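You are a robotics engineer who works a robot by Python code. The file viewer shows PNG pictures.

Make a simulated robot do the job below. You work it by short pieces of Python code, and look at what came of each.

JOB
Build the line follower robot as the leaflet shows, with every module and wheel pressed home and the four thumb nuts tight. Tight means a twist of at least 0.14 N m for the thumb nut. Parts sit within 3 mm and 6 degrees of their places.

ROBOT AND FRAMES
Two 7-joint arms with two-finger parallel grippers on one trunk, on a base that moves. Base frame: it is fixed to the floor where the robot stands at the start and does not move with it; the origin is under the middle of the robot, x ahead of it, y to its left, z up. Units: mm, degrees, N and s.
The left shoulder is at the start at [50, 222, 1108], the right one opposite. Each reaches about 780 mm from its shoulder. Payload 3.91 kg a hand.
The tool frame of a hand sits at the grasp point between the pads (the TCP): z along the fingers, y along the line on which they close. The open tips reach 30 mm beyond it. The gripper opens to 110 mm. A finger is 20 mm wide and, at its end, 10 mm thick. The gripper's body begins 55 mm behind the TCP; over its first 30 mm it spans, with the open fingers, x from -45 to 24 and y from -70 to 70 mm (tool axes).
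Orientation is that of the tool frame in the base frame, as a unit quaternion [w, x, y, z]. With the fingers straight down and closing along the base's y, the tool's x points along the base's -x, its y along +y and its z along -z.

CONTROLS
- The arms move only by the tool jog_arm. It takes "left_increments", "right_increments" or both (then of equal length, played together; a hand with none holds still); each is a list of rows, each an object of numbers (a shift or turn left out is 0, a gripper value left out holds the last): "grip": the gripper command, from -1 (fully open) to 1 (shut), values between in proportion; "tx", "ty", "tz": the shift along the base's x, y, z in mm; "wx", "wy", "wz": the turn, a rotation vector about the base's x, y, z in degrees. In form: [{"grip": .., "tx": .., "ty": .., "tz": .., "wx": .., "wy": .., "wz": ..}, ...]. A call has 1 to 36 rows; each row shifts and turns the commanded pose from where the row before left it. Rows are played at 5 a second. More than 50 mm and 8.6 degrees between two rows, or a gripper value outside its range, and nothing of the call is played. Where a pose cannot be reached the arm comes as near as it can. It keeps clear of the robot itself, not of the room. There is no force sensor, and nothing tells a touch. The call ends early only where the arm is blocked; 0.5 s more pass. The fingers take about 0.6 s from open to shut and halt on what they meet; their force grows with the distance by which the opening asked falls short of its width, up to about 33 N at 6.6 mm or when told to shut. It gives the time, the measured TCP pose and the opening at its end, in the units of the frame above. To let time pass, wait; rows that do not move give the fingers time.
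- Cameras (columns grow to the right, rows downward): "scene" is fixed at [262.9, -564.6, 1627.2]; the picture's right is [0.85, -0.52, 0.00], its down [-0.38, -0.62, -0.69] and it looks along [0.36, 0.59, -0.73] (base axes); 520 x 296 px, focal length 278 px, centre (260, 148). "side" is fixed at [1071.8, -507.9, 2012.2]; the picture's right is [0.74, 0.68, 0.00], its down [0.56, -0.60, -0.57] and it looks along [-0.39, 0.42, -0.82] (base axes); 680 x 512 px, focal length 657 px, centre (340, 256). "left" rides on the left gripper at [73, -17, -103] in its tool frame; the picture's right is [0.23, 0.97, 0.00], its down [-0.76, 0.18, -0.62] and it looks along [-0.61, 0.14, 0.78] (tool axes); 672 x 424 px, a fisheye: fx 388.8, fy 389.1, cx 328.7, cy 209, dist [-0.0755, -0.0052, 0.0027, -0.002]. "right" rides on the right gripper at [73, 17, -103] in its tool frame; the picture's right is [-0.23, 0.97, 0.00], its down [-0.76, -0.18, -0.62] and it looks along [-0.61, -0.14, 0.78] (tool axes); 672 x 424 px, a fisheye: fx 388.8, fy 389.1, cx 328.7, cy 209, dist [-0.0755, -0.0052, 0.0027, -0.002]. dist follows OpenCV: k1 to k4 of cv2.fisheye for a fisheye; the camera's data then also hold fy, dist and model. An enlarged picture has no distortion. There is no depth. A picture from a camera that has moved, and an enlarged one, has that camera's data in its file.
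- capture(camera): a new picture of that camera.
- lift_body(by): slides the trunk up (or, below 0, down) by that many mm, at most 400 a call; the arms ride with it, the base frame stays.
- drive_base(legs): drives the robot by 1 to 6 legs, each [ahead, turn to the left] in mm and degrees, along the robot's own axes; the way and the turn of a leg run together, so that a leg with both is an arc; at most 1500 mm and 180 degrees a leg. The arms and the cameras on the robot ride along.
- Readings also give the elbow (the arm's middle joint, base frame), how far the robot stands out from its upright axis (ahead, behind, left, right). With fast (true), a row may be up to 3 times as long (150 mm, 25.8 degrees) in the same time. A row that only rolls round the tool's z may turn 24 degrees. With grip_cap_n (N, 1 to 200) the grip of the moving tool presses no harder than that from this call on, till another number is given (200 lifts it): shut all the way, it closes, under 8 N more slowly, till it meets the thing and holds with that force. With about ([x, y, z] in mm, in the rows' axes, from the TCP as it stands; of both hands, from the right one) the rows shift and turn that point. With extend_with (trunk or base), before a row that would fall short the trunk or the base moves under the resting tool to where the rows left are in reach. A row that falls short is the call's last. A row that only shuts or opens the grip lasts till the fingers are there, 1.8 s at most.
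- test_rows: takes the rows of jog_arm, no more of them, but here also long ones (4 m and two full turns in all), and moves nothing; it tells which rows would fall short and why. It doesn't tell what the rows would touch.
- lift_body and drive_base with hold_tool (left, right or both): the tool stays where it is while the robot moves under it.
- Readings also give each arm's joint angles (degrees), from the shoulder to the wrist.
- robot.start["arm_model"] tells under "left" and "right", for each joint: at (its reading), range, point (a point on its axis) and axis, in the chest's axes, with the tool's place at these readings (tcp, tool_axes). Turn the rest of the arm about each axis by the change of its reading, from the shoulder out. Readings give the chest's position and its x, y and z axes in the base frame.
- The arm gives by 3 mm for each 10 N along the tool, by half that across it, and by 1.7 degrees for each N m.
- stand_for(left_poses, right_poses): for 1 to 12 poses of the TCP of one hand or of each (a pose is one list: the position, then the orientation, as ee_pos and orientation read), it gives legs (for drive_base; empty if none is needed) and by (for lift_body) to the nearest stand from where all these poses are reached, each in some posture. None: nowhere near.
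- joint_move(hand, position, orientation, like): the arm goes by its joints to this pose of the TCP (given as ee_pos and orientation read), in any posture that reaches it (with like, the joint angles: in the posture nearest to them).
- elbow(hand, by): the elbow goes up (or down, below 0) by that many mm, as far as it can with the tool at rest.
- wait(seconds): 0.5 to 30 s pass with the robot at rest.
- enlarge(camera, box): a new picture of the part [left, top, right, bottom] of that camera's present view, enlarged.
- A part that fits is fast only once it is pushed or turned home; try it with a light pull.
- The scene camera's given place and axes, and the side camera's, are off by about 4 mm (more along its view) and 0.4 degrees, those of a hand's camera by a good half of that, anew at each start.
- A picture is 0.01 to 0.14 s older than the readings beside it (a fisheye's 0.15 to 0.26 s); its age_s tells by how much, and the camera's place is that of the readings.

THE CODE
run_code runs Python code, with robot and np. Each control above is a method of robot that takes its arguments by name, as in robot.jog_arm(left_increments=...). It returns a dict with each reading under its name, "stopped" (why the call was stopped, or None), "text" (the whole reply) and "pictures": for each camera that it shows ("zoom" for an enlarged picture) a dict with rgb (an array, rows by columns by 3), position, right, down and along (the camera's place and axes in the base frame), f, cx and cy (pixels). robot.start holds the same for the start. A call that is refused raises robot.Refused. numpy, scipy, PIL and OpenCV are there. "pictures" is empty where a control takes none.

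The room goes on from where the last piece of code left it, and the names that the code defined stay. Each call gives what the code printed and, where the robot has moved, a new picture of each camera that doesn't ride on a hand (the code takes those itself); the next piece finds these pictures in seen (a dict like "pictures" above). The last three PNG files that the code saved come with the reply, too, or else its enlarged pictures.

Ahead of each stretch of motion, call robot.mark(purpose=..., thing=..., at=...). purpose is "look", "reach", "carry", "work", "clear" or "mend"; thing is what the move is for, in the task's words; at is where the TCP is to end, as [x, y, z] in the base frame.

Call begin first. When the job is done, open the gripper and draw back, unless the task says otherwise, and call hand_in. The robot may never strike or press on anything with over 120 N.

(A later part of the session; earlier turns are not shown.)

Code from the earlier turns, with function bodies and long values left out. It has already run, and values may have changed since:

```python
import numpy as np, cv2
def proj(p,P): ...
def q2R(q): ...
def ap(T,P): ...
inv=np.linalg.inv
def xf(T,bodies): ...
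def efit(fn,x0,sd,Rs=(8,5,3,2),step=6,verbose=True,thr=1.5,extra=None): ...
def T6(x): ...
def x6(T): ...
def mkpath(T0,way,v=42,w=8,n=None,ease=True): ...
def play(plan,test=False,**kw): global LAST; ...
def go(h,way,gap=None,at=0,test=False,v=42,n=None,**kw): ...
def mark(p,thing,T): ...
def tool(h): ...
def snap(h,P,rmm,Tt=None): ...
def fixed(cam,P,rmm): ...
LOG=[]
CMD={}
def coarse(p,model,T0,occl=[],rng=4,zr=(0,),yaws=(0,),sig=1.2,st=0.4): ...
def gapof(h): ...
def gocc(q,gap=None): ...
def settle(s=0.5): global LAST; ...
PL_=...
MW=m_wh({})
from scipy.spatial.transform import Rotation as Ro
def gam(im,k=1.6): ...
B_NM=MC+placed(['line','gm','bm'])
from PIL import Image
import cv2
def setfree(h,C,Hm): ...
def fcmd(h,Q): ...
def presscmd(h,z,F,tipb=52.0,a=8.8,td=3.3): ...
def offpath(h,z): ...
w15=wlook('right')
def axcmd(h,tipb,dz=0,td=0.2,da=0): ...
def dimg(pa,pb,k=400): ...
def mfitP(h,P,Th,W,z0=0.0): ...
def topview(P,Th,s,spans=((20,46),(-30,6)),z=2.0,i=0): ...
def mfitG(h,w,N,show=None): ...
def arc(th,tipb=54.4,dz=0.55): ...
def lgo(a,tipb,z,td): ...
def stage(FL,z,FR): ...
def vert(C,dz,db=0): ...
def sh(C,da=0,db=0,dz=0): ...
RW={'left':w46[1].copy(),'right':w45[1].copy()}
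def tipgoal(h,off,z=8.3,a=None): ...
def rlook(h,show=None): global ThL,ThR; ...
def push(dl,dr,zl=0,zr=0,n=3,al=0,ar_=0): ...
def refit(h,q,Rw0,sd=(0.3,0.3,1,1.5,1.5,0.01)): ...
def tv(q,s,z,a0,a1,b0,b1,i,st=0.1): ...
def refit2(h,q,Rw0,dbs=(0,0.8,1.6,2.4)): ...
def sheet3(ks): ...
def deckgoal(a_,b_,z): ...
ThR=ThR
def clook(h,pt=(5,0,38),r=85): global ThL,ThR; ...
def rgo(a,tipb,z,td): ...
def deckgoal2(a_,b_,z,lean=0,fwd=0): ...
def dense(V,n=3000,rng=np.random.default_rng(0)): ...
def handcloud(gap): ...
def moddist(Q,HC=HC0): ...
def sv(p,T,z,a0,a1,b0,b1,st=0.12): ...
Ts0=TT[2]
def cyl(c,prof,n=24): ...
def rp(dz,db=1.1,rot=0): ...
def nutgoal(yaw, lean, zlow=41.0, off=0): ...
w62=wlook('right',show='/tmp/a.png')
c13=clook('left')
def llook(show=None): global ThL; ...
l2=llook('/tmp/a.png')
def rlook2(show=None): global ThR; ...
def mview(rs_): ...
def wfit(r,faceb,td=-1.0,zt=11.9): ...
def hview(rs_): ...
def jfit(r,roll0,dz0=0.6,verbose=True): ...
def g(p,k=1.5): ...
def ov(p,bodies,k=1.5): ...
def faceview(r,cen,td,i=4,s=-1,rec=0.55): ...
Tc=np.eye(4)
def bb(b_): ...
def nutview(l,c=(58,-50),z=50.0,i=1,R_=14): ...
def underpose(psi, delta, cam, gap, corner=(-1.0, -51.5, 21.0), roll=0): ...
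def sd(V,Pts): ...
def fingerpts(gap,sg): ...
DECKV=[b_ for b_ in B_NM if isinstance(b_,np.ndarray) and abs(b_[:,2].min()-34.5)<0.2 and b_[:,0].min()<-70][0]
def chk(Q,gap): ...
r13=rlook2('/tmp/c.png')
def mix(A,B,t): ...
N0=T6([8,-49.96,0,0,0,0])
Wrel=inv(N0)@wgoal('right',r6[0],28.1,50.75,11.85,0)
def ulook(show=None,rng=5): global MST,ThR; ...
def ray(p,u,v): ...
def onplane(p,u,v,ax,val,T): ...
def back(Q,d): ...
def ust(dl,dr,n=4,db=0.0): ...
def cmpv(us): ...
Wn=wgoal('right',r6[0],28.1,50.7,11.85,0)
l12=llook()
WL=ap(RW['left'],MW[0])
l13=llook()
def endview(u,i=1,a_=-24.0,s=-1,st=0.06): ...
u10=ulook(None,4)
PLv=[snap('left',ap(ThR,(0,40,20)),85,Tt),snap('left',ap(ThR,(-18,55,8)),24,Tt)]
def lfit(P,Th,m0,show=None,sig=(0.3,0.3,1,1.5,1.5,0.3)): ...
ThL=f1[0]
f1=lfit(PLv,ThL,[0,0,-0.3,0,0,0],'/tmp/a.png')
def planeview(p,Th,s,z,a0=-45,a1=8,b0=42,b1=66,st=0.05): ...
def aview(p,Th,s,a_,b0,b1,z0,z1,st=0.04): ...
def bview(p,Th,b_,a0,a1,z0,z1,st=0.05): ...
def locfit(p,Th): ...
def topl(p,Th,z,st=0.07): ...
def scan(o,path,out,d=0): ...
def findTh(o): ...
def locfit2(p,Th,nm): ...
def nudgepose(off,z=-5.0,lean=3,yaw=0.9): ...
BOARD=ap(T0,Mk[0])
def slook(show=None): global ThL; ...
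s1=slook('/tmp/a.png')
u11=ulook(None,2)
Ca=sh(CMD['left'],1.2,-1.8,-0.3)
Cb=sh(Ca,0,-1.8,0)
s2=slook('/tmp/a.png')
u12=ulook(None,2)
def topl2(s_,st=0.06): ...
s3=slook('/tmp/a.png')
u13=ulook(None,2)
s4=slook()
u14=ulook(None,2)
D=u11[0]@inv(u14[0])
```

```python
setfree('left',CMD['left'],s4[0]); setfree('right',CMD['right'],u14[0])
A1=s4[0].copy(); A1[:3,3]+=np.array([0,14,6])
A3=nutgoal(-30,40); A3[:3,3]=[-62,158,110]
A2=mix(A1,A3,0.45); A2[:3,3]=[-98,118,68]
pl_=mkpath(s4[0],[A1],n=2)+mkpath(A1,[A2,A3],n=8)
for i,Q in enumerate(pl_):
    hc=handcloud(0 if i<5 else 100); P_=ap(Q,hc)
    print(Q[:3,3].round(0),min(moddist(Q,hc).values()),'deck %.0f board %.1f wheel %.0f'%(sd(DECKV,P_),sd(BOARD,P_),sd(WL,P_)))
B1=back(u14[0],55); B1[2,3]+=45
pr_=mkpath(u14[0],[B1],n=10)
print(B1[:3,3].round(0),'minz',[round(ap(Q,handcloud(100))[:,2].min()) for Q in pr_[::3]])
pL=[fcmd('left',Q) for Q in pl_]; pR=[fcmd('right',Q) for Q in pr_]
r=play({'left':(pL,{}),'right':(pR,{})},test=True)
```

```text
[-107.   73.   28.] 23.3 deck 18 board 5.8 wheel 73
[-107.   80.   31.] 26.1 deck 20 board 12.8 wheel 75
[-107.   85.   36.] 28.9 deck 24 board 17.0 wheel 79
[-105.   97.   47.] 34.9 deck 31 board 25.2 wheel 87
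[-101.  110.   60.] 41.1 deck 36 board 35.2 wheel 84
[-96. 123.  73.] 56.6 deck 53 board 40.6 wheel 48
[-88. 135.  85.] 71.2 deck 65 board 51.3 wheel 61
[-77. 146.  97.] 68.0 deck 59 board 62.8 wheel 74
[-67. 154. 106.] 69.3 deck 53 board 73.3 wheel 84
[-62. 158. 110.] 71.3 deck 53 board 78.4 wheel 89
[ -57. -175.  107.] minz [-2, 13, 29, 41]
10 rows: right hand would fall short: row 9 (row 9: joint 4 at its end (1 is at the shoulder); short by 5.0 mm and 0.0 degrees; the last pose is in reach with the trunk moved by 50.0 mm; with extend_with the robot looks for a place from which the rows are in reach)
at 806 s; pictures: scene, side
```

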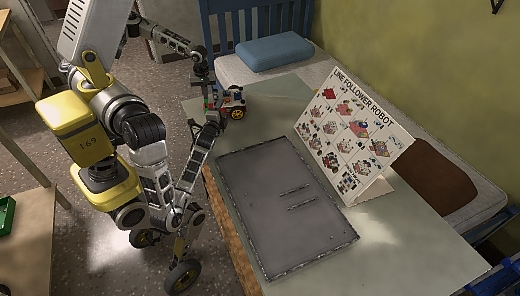

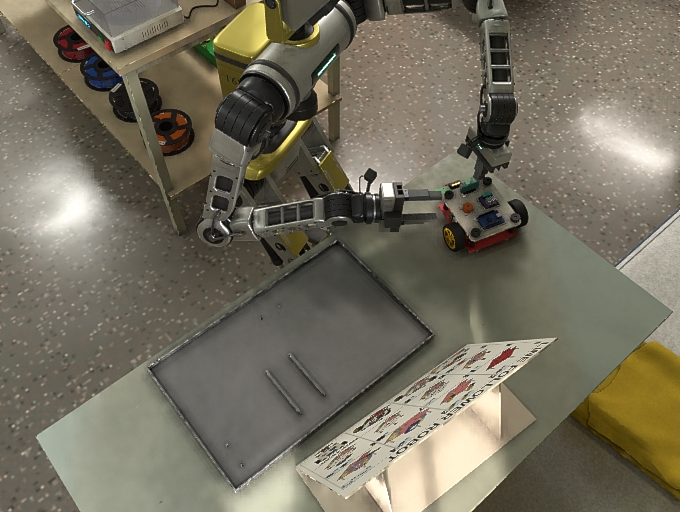

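```python
B1=u14[0].copy(); B1[:3,3]=[0,-205,115]
Bm=u14[0].copy(); Bm[:3,3]=[-34,-155,78]
pr_=mkpath(u14[0],[Bm,B1],n=10)
WR=ap(Wn,MW[0])
for i,Q in enumerate(pr_):
    P_=ap(Q,handcloud(60 if i<5 else 100)); print(Q[:3,3].round(0),'wheel %.0f deck %.0f minz %.0f'%(sd(WR,P_),sd(DECKV,P_),P_[:,2].min()))
pR=[fcmd('right',Q) for Q in pr_]
r=play({'left':(pL,{}),'right':(pR,{})},test=True)
```

```text
[ -38. -128.   65.] wheel 21 deck 34 minz 9
[ -37. -137.   69.] wheel 28 deck 44 minz 13
[ -35. -149.   74.] wheel 36 deck 55 minz 19
[ -33. -159.   80.] wheel 45 deck 66 minz 25
[ -29. -169.   87.] wheel 54 deck 76 minz 31
[ -24. -179.   93.] wheel 59 deck 87 minz 26
[ -17. -188.  100.] wheel 67 deck 96 minz 33
[ -10. -196.  107.] wheel 76 deck 104 minz 40
[  -3. -202.  112.] wheel 82 deck 110 minz 46
[   0. -205.  115.] wheel 85 deck 113 minz 48
10 rows: every row is in reach
at 806 s; pictures: scene, side
```

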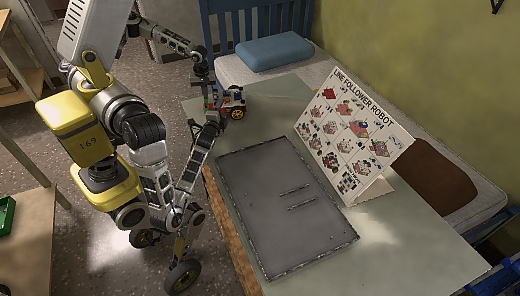

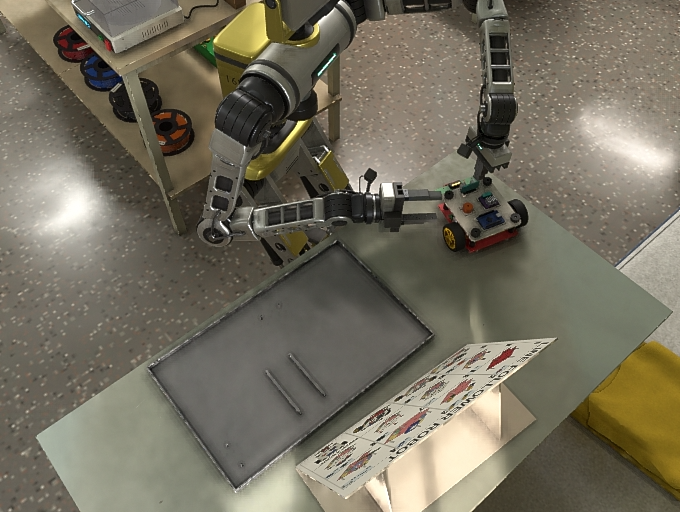

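```python
mark('clear','line follower robot',pL[-1])
play({'left':(pL,{5:100}),'right':(pR,{5:100})}); settle(1.0)
Tt=tool('left'); PL2=[snap('left',ap(ThL,(0,40,20)),85,Tt),snap('left',ap(ThL,(-18,55,8)),26,Tt),snap('left',ap(ThL,(28,82,15)),42,Tt)]
ThL=coarse(PL2[0],B_NM,ThL,gocc(PL2[0])+xf(ThL@RW['left'],MW),6,(-1,0,1))
f3=lfit(PL2,ThL,[0,0,-0.3,0,0,0]); ThL=f3[0]; f3=lfit(PL2,ThL,[0,0,1.1,-1,1,0]); ThL=f3[0]
print(ap(inv(ThL),np.array(PL2[1]['position'],float)).round(1))
Image.fromarray(np.vstack([planeview(PLv[1],f1[0],1,3.0),planeview(PL2[1],ThL,1,3.0)])).save('/tmp/a.png')
pr=robot.capture(camera='right')['pictures']['right']['rgb']; pl=robot.capture(camera='left')['pictures']['left']['rgb']
Image.fromarray(np.hstack([gam(pl,1.3),gam(pr,1.3)])).save('/tmp/b.png')
Image.fromarray(gam(fixed('side',ap(Ts0,(-15,0,20)),125)['rgb'],1.2)).save('/tmp/c.png')
```

```text
t=808.7 left cmd [690.57 553.63 950.48] psi 96.1 off [-1.8 -0.1  0.5] [-0.1  0.3  0. ] gap 100.2 J [  94   34 -102   60  -42   74  -80]
 t=808.7 right cmd [602.82 194.79 958.28] psi 7.2 off [-0.5 -0.5 -2.6] [-0.3 -0.3 -0.2] gap 99.6 J [ -23   35    3  141 -130   24 -107]
left motor da 0.39 db 0.48 z -0.40 rollin 0.53 pitch -0.71 yaw 0.26 wheel rel [-0.29  0.05 -0.34 -0.36  0.14  0.  ] chassis [684.36 381.8  840.22   0.33   0.07 -23.77]
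left motor da 0.36 db 0.48 z -0.09 rollin 0.17 pitch -0.75 yaw 0.26 wheel rel [-0.27  0.06 -0.3  -0.04  0.06  0.  ] chassis [684.36 381.78 840.18   0.34   0.07 -23.77]
[-53.5 177.5 231.5]
at 810 s; pictures: scene, side, a.png, b.png, c.png
```

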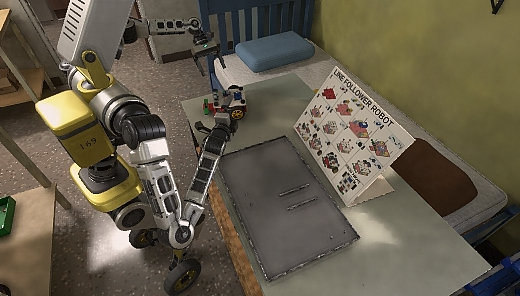

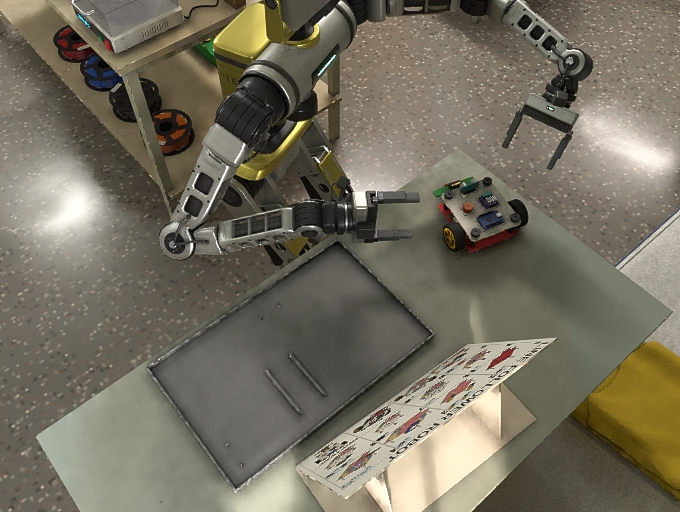

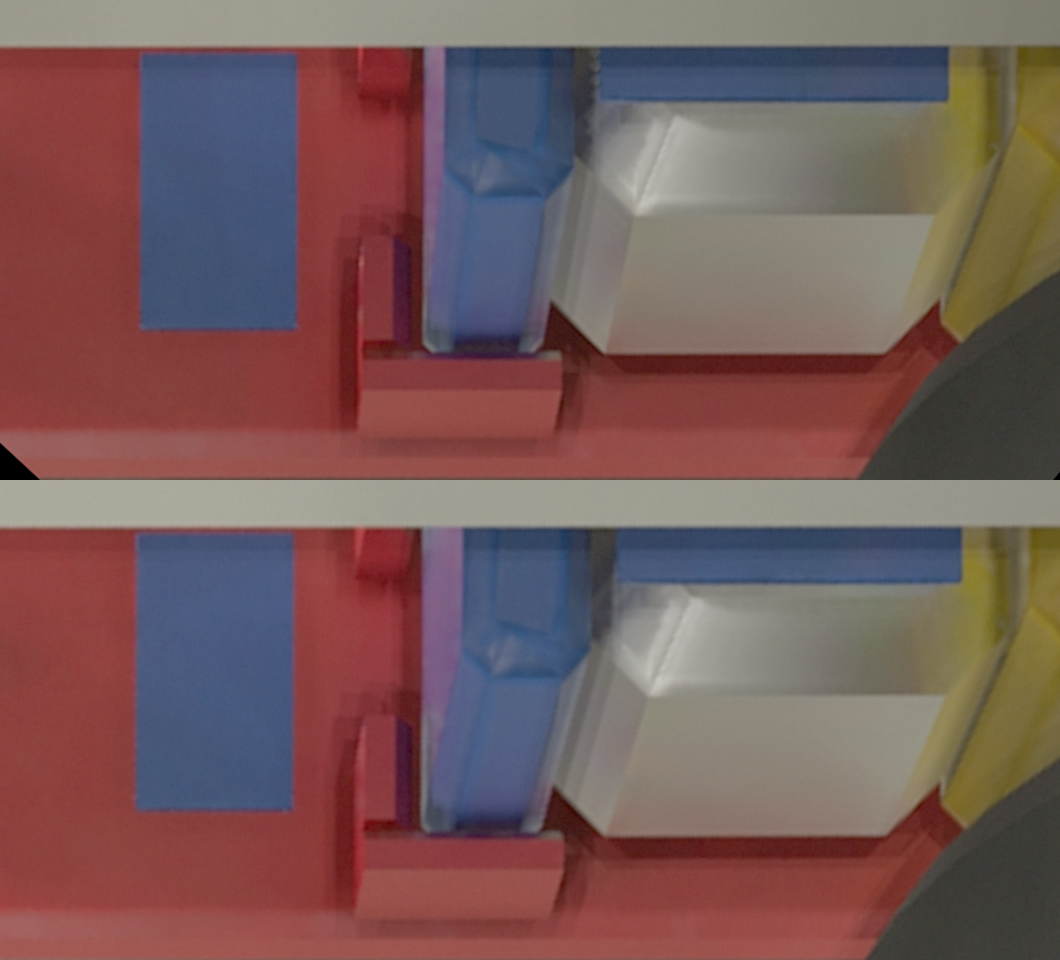

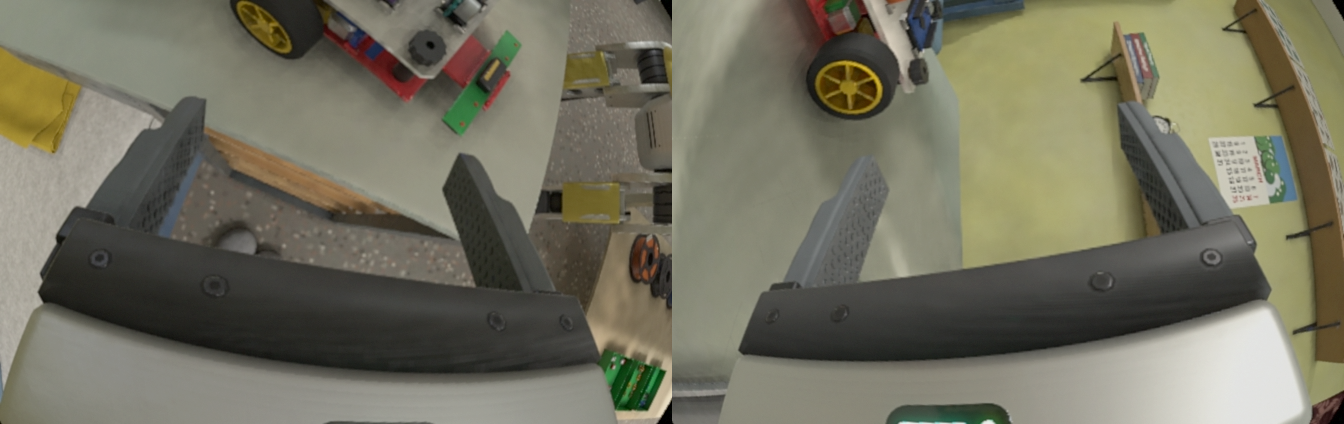

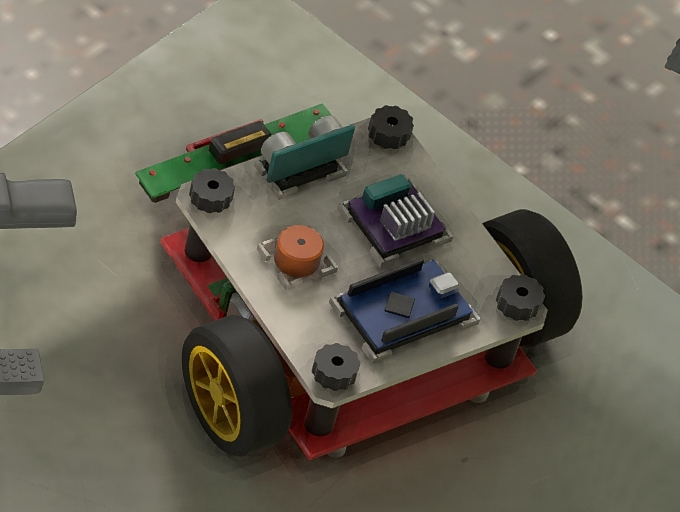

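```python
Tt=tool('right'); PR2=[snap('right',ap(ThR,(10,-65,18)),70,Tt),snap('right',ap(ThR,(-14,-56,12)),26,Tt),snap('right',ap(ThR,(28,-85,12)),42,Tt)]
Mm=PL_['gm'][1]; oc=gocc(PR2[0])
Th=coarse(PR2[0],B_NM,ThR,oc+xf(ThR@N0,Mm)+xf(ThR@N0@Wrel,MW),6,(-1,0,1))
def fn(x):
    T=Th@T6(x[:6]); M_=T@N0@T6(x[6:12]); B=xf(T,B_NM)+xf(M_,Mm)+xf(M_@Wrel@T6(x[12:]),MW)+oc
    return [(p,B) for p in PR2]
x=efit(fn,np.zeros(18),(2,2,2,0.5,0.5,0.8)+(0.3,0.3,1,1.5,1.5,0.4)+(0.2,0.2,0.3,0.4,0.4,0.01),Rs=(12,9,7,5,3,2,2),step=4,verbose=False)
print('right motor',x[6:12].round(2),'wheel rel',x[12:].round(2)); V=fn(x)
Image.fromarray(np.hstack([ov(*V[0]),gam(PR2[1]['rgb'],1.6)])).save('/tmp/a.png')
# nuts: angle now against the angle recorded after tightening
vs=[(PL2[0],ThL),(s4[1][0],s4[2]),(u14[1][0],u14[2]),(l13[1][0],l13[2]),(c13[1][0],c13[2]),(r13[2][2],r13[3])]
for k in ('nRL','nFR','nRR','nFL'):
    Tn,Mn=PL_[k]; A_=[ap(Tn,m_) for m_ in Mn if isinstance(m_,np.ndarray)]
    rest=[b_ for b_ in B_NM if not any(isinstance(b_,np.ndarray) and b_.shape==m_.shape and np.allclose(b_,m_,atol=0.6) for m_ in A_)]
    x=efit(lambda x:[(p,xf(T_,rest)+xf(T_@Tn@T6(x),Mn)) for p,T_ in vs],np.zeros(6),(0.3,0.3,0.3,0.01,0.01,5),Rs=(5,3,2,2),step=3,verbose=False); print(k,x.round(2))
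z=robot.enlarge(camera='scene',box=[285,70,425,210])['pictures']['zoom']; Image.fromarray(z['rgb']).resize((840,840),Image.LANCZOS).save('/tmp/b.png')
```

```text
right motor [ 0.19  0.5  -0.4   0.16 -0.15 -0.19] wheel rel [ 0.1  -0.65 -0.16  0.6  -0.53 -0.  ]
nRL [-0.17 -0.01  0.27  0.   -0.    1.25]
nFR [ 0.28 -0.02  0.09  0.    0.    0.45]
nRR [ 0.1   0.24  0.17 -0.    0.    0.21]
nFL [ 0.1   0.14  0.2  -0.    0.    0.72]
at 810 s; pictures: a.png, b.png
```

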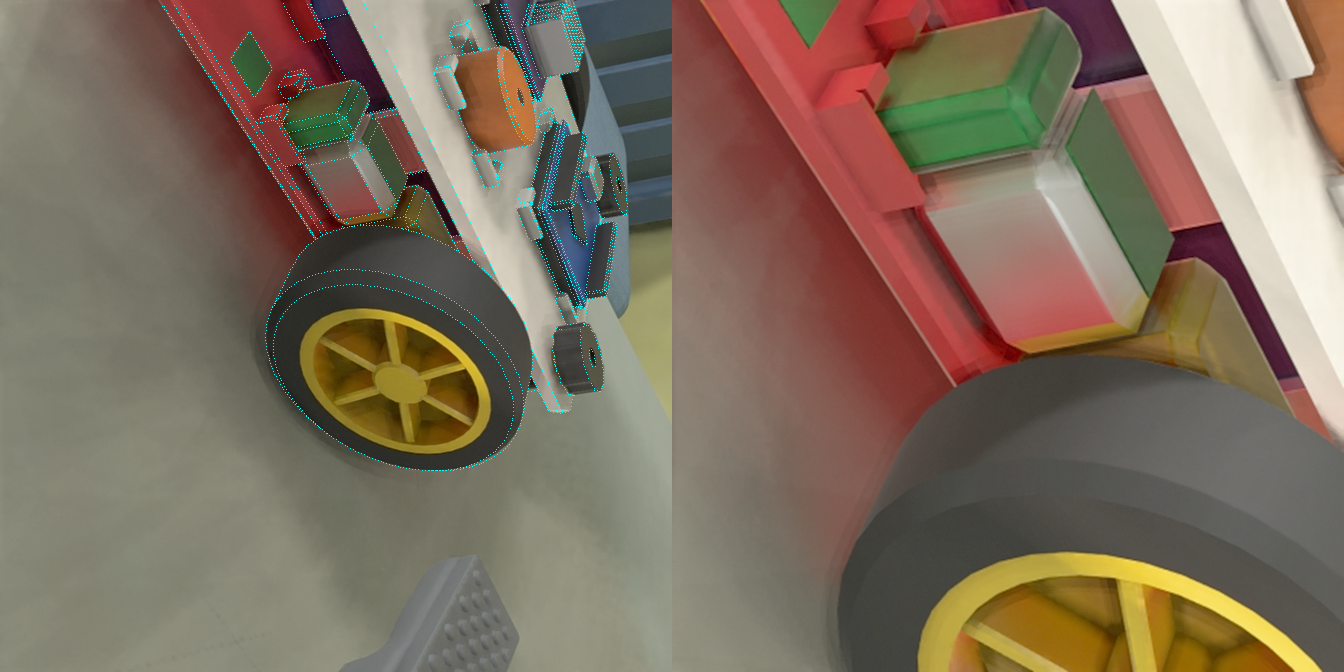

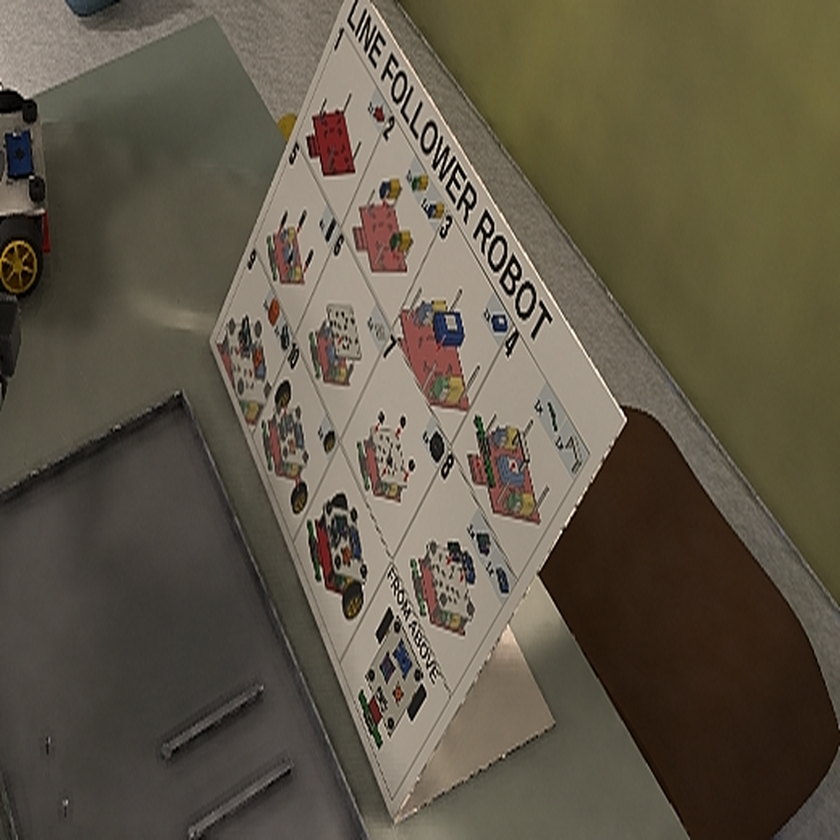

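```python
def lobeang(l):
    R_,A_=np.meshgrid(np.arange(8.8,10.9,0.1),np.radians(np.arange(0,360,0.25)))
    pts=np.stack([58+R_.ravel()*np.cos(A_.ravel()),-50+R_.ravel()*np.sin(A_.ravel()),np.full(R_.size,50.0)],1)
    p=l[1][1]; uv_=np.asarray(proj(p,ap(l[2],pts)))[:,:2].astype(np.float32)
    im=cv2.remap(p['rgb'].mean(2).astype(np.float32),uv_[:,0].reshape(R_.shape),uv_[:,1].reshape(R_.shape),cv2.INTER_CUBIC)
    s_=(np.abs(im-np.median(im[:,:3]))<12).mean(1); c=(s_*np.exp(-12j*A_[:,0])).mean()
    return -np.degrees(np.angle(c))/12, abs(c)
for n_ in ('l1','l2','l12','l13'): print(n_,np.round(lobeang(globals()[n_]),3))
Tn,Mn=PL_['nRL']; A_=[ap(Tn,m_) for m_ in Mn if isinstance(m_,np.ndarray)]
rest=[b_ for b_ in B_NM if not any(isinstance(b_,np.ndarray) and b_.shape==m_.shape and np.allclose(b_,m_,atol=0.6) for m_ in A_)]
for n_,p,T_ in (('l2',l2[1][1],l2[2]),('l12',l12[1][1],l12[2]),('l13',l13[1][1],l13[2]),('w15',w15[2][0],w15[3]),('w62',w62[2][0],w62[3])):
    x=efit(lambda x:[(p,xf(T_,rest)+xf(T_@Tn@T6(x),Mn))],np.zeros(6),(0.3,0.3,0.3,0.01,0.01,5),Rs=(7,5,3,2,2),step=2,verbose=False); print(n_,x.round(2))
print(gapof('left'),gapof('right'))
```

```text
l1 [1.01 0.09]
l2 [0.82 0.08]
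l12 [1.28 0.1 ]
l13 [1.39 0.1 ]
l2 [-0.34 -0.05  0.83  0.    0.    0.57]
l12 [-0.3  -0.05  0.8   0.    0.    1.26]
l13 [-0.25 -0.06  0.81  0.    0.    1.2 ]
w15 [-0.22 -0.03  0.1   0.   -0.    0.3 ]
w62 [-0.49  0.04  0.49 -0.   -0.    0.84]
100.2 99.6
at 810 s; pictures: none, as the robot has not moved
```

```python
def psi_(R_): return np.degrees(np.arctan2(R_[1,1],R_[0,1]))
rows_=[]
for i,(C_,r_) in enumerate(LOG):
    t=r_.get('time_s',0)
    if t<425:
        H=inv(Tc)@C_['right']; Rm=q2R(r_['right_orientation'])
        if H[2,3]<90 and abs(H[0,3])>35 and abs(H[0,3])<80 and abs(H[1,3])<80:
            e=Ro.from_matrix(Rm@C_['right'][:3,:3].T).as_rotvec()
            rows_.append('%5.1f %s g%4.1f psi %6.1f err %.2f'%(t,H[:3,3].round(0),r_['right_finger_gap'],psi_(C_['right']),np.degrees(e[2])))
print(len(rows_)); print('\n'.join(rows_[-70:]))
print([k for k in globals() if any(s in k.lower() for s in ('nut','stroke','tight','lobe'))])
```

```text
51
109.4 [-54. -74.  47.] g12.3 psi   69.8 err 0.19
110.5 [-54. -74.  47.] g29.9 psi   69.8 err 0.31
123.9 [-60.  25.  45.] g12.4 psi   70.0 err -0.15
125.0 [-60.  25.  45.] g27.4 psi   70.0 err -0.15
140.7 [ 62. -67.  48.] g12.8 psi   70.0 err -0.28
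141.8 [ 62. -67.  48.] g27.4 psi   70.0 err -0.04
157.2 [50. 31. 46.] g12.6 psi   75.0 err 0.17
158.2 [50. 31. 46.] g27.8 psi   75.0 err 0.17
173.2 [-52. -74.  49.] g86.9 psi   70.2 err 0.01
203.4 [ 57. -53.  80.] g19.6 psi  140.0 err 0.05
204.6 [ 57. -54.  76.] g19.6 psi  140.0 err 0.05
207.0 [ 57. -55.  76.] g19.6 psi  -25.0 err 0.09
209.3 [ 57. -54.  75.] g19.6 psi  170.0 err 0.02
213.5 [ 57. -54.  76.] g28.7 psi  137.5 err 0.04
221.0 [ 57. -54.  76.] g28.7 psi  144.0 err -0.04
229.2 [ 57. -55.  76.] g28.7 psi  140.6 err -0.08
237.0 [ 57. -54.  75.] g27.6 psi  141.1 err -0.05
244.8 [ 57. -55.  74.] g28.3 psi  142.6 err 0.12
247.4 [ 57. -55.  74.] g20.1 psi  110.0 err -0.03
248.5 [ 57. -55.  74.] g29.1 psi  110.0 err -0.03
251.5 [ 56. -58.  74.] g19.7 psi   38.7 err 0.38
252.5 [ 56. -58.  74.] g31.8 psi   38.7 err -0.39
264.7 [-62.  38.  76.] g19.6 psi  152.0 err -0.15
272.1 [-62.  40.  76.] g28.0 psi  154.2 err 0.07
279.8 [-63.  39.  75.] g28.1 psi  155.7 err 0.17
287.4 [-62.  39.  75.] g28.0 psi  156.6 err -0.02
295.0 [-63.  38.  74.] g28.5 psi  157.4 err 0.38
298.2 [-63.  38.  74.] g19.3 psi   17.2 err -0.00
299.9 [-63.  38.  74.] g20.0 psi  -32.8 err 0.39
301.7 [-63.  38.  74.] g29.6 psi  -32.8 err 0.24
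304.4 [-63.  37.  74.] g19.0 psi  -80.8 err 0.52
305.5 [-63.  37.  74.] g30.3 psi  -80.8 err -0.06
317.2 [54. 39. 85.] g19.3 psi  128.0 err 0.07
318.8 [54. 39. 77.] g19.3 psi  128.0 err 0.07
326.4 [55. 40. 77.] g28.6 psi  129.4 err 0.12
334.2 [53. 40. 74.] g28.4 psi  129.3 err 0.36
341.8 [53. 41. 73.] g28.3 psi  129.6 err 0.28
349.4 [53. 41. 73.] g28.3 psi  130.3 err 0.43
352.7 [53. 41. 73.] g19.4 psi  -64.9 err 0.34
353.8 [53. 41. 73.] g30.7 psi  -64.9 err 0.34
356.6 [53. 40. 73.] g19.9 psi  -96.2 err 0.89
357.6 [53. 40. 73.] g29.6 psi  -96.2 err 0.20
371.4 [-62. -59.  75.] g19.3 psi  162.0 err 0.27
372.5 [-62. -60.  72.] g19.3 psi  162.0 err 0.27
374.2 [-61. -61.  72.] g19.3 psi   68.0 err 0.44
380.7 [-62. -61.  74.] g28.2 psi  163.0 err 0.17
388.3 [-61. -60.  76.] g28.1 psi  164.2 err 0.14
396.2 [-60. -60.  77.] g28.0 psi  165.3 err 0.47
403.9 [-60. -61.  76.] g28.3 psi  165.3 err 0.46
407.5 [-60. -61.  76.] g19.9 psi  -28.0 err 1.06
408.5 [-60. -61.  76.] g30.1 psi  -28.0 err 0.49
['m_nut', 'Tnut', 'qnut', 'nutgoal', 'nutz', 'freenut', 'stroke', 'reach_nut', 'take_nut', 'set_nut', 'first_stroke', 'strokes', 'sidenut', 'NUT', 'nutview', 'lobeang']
at 810 s; pictures: none, as the robot has not moved
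```

Request:
hand_in()

```text
Handed in.
```

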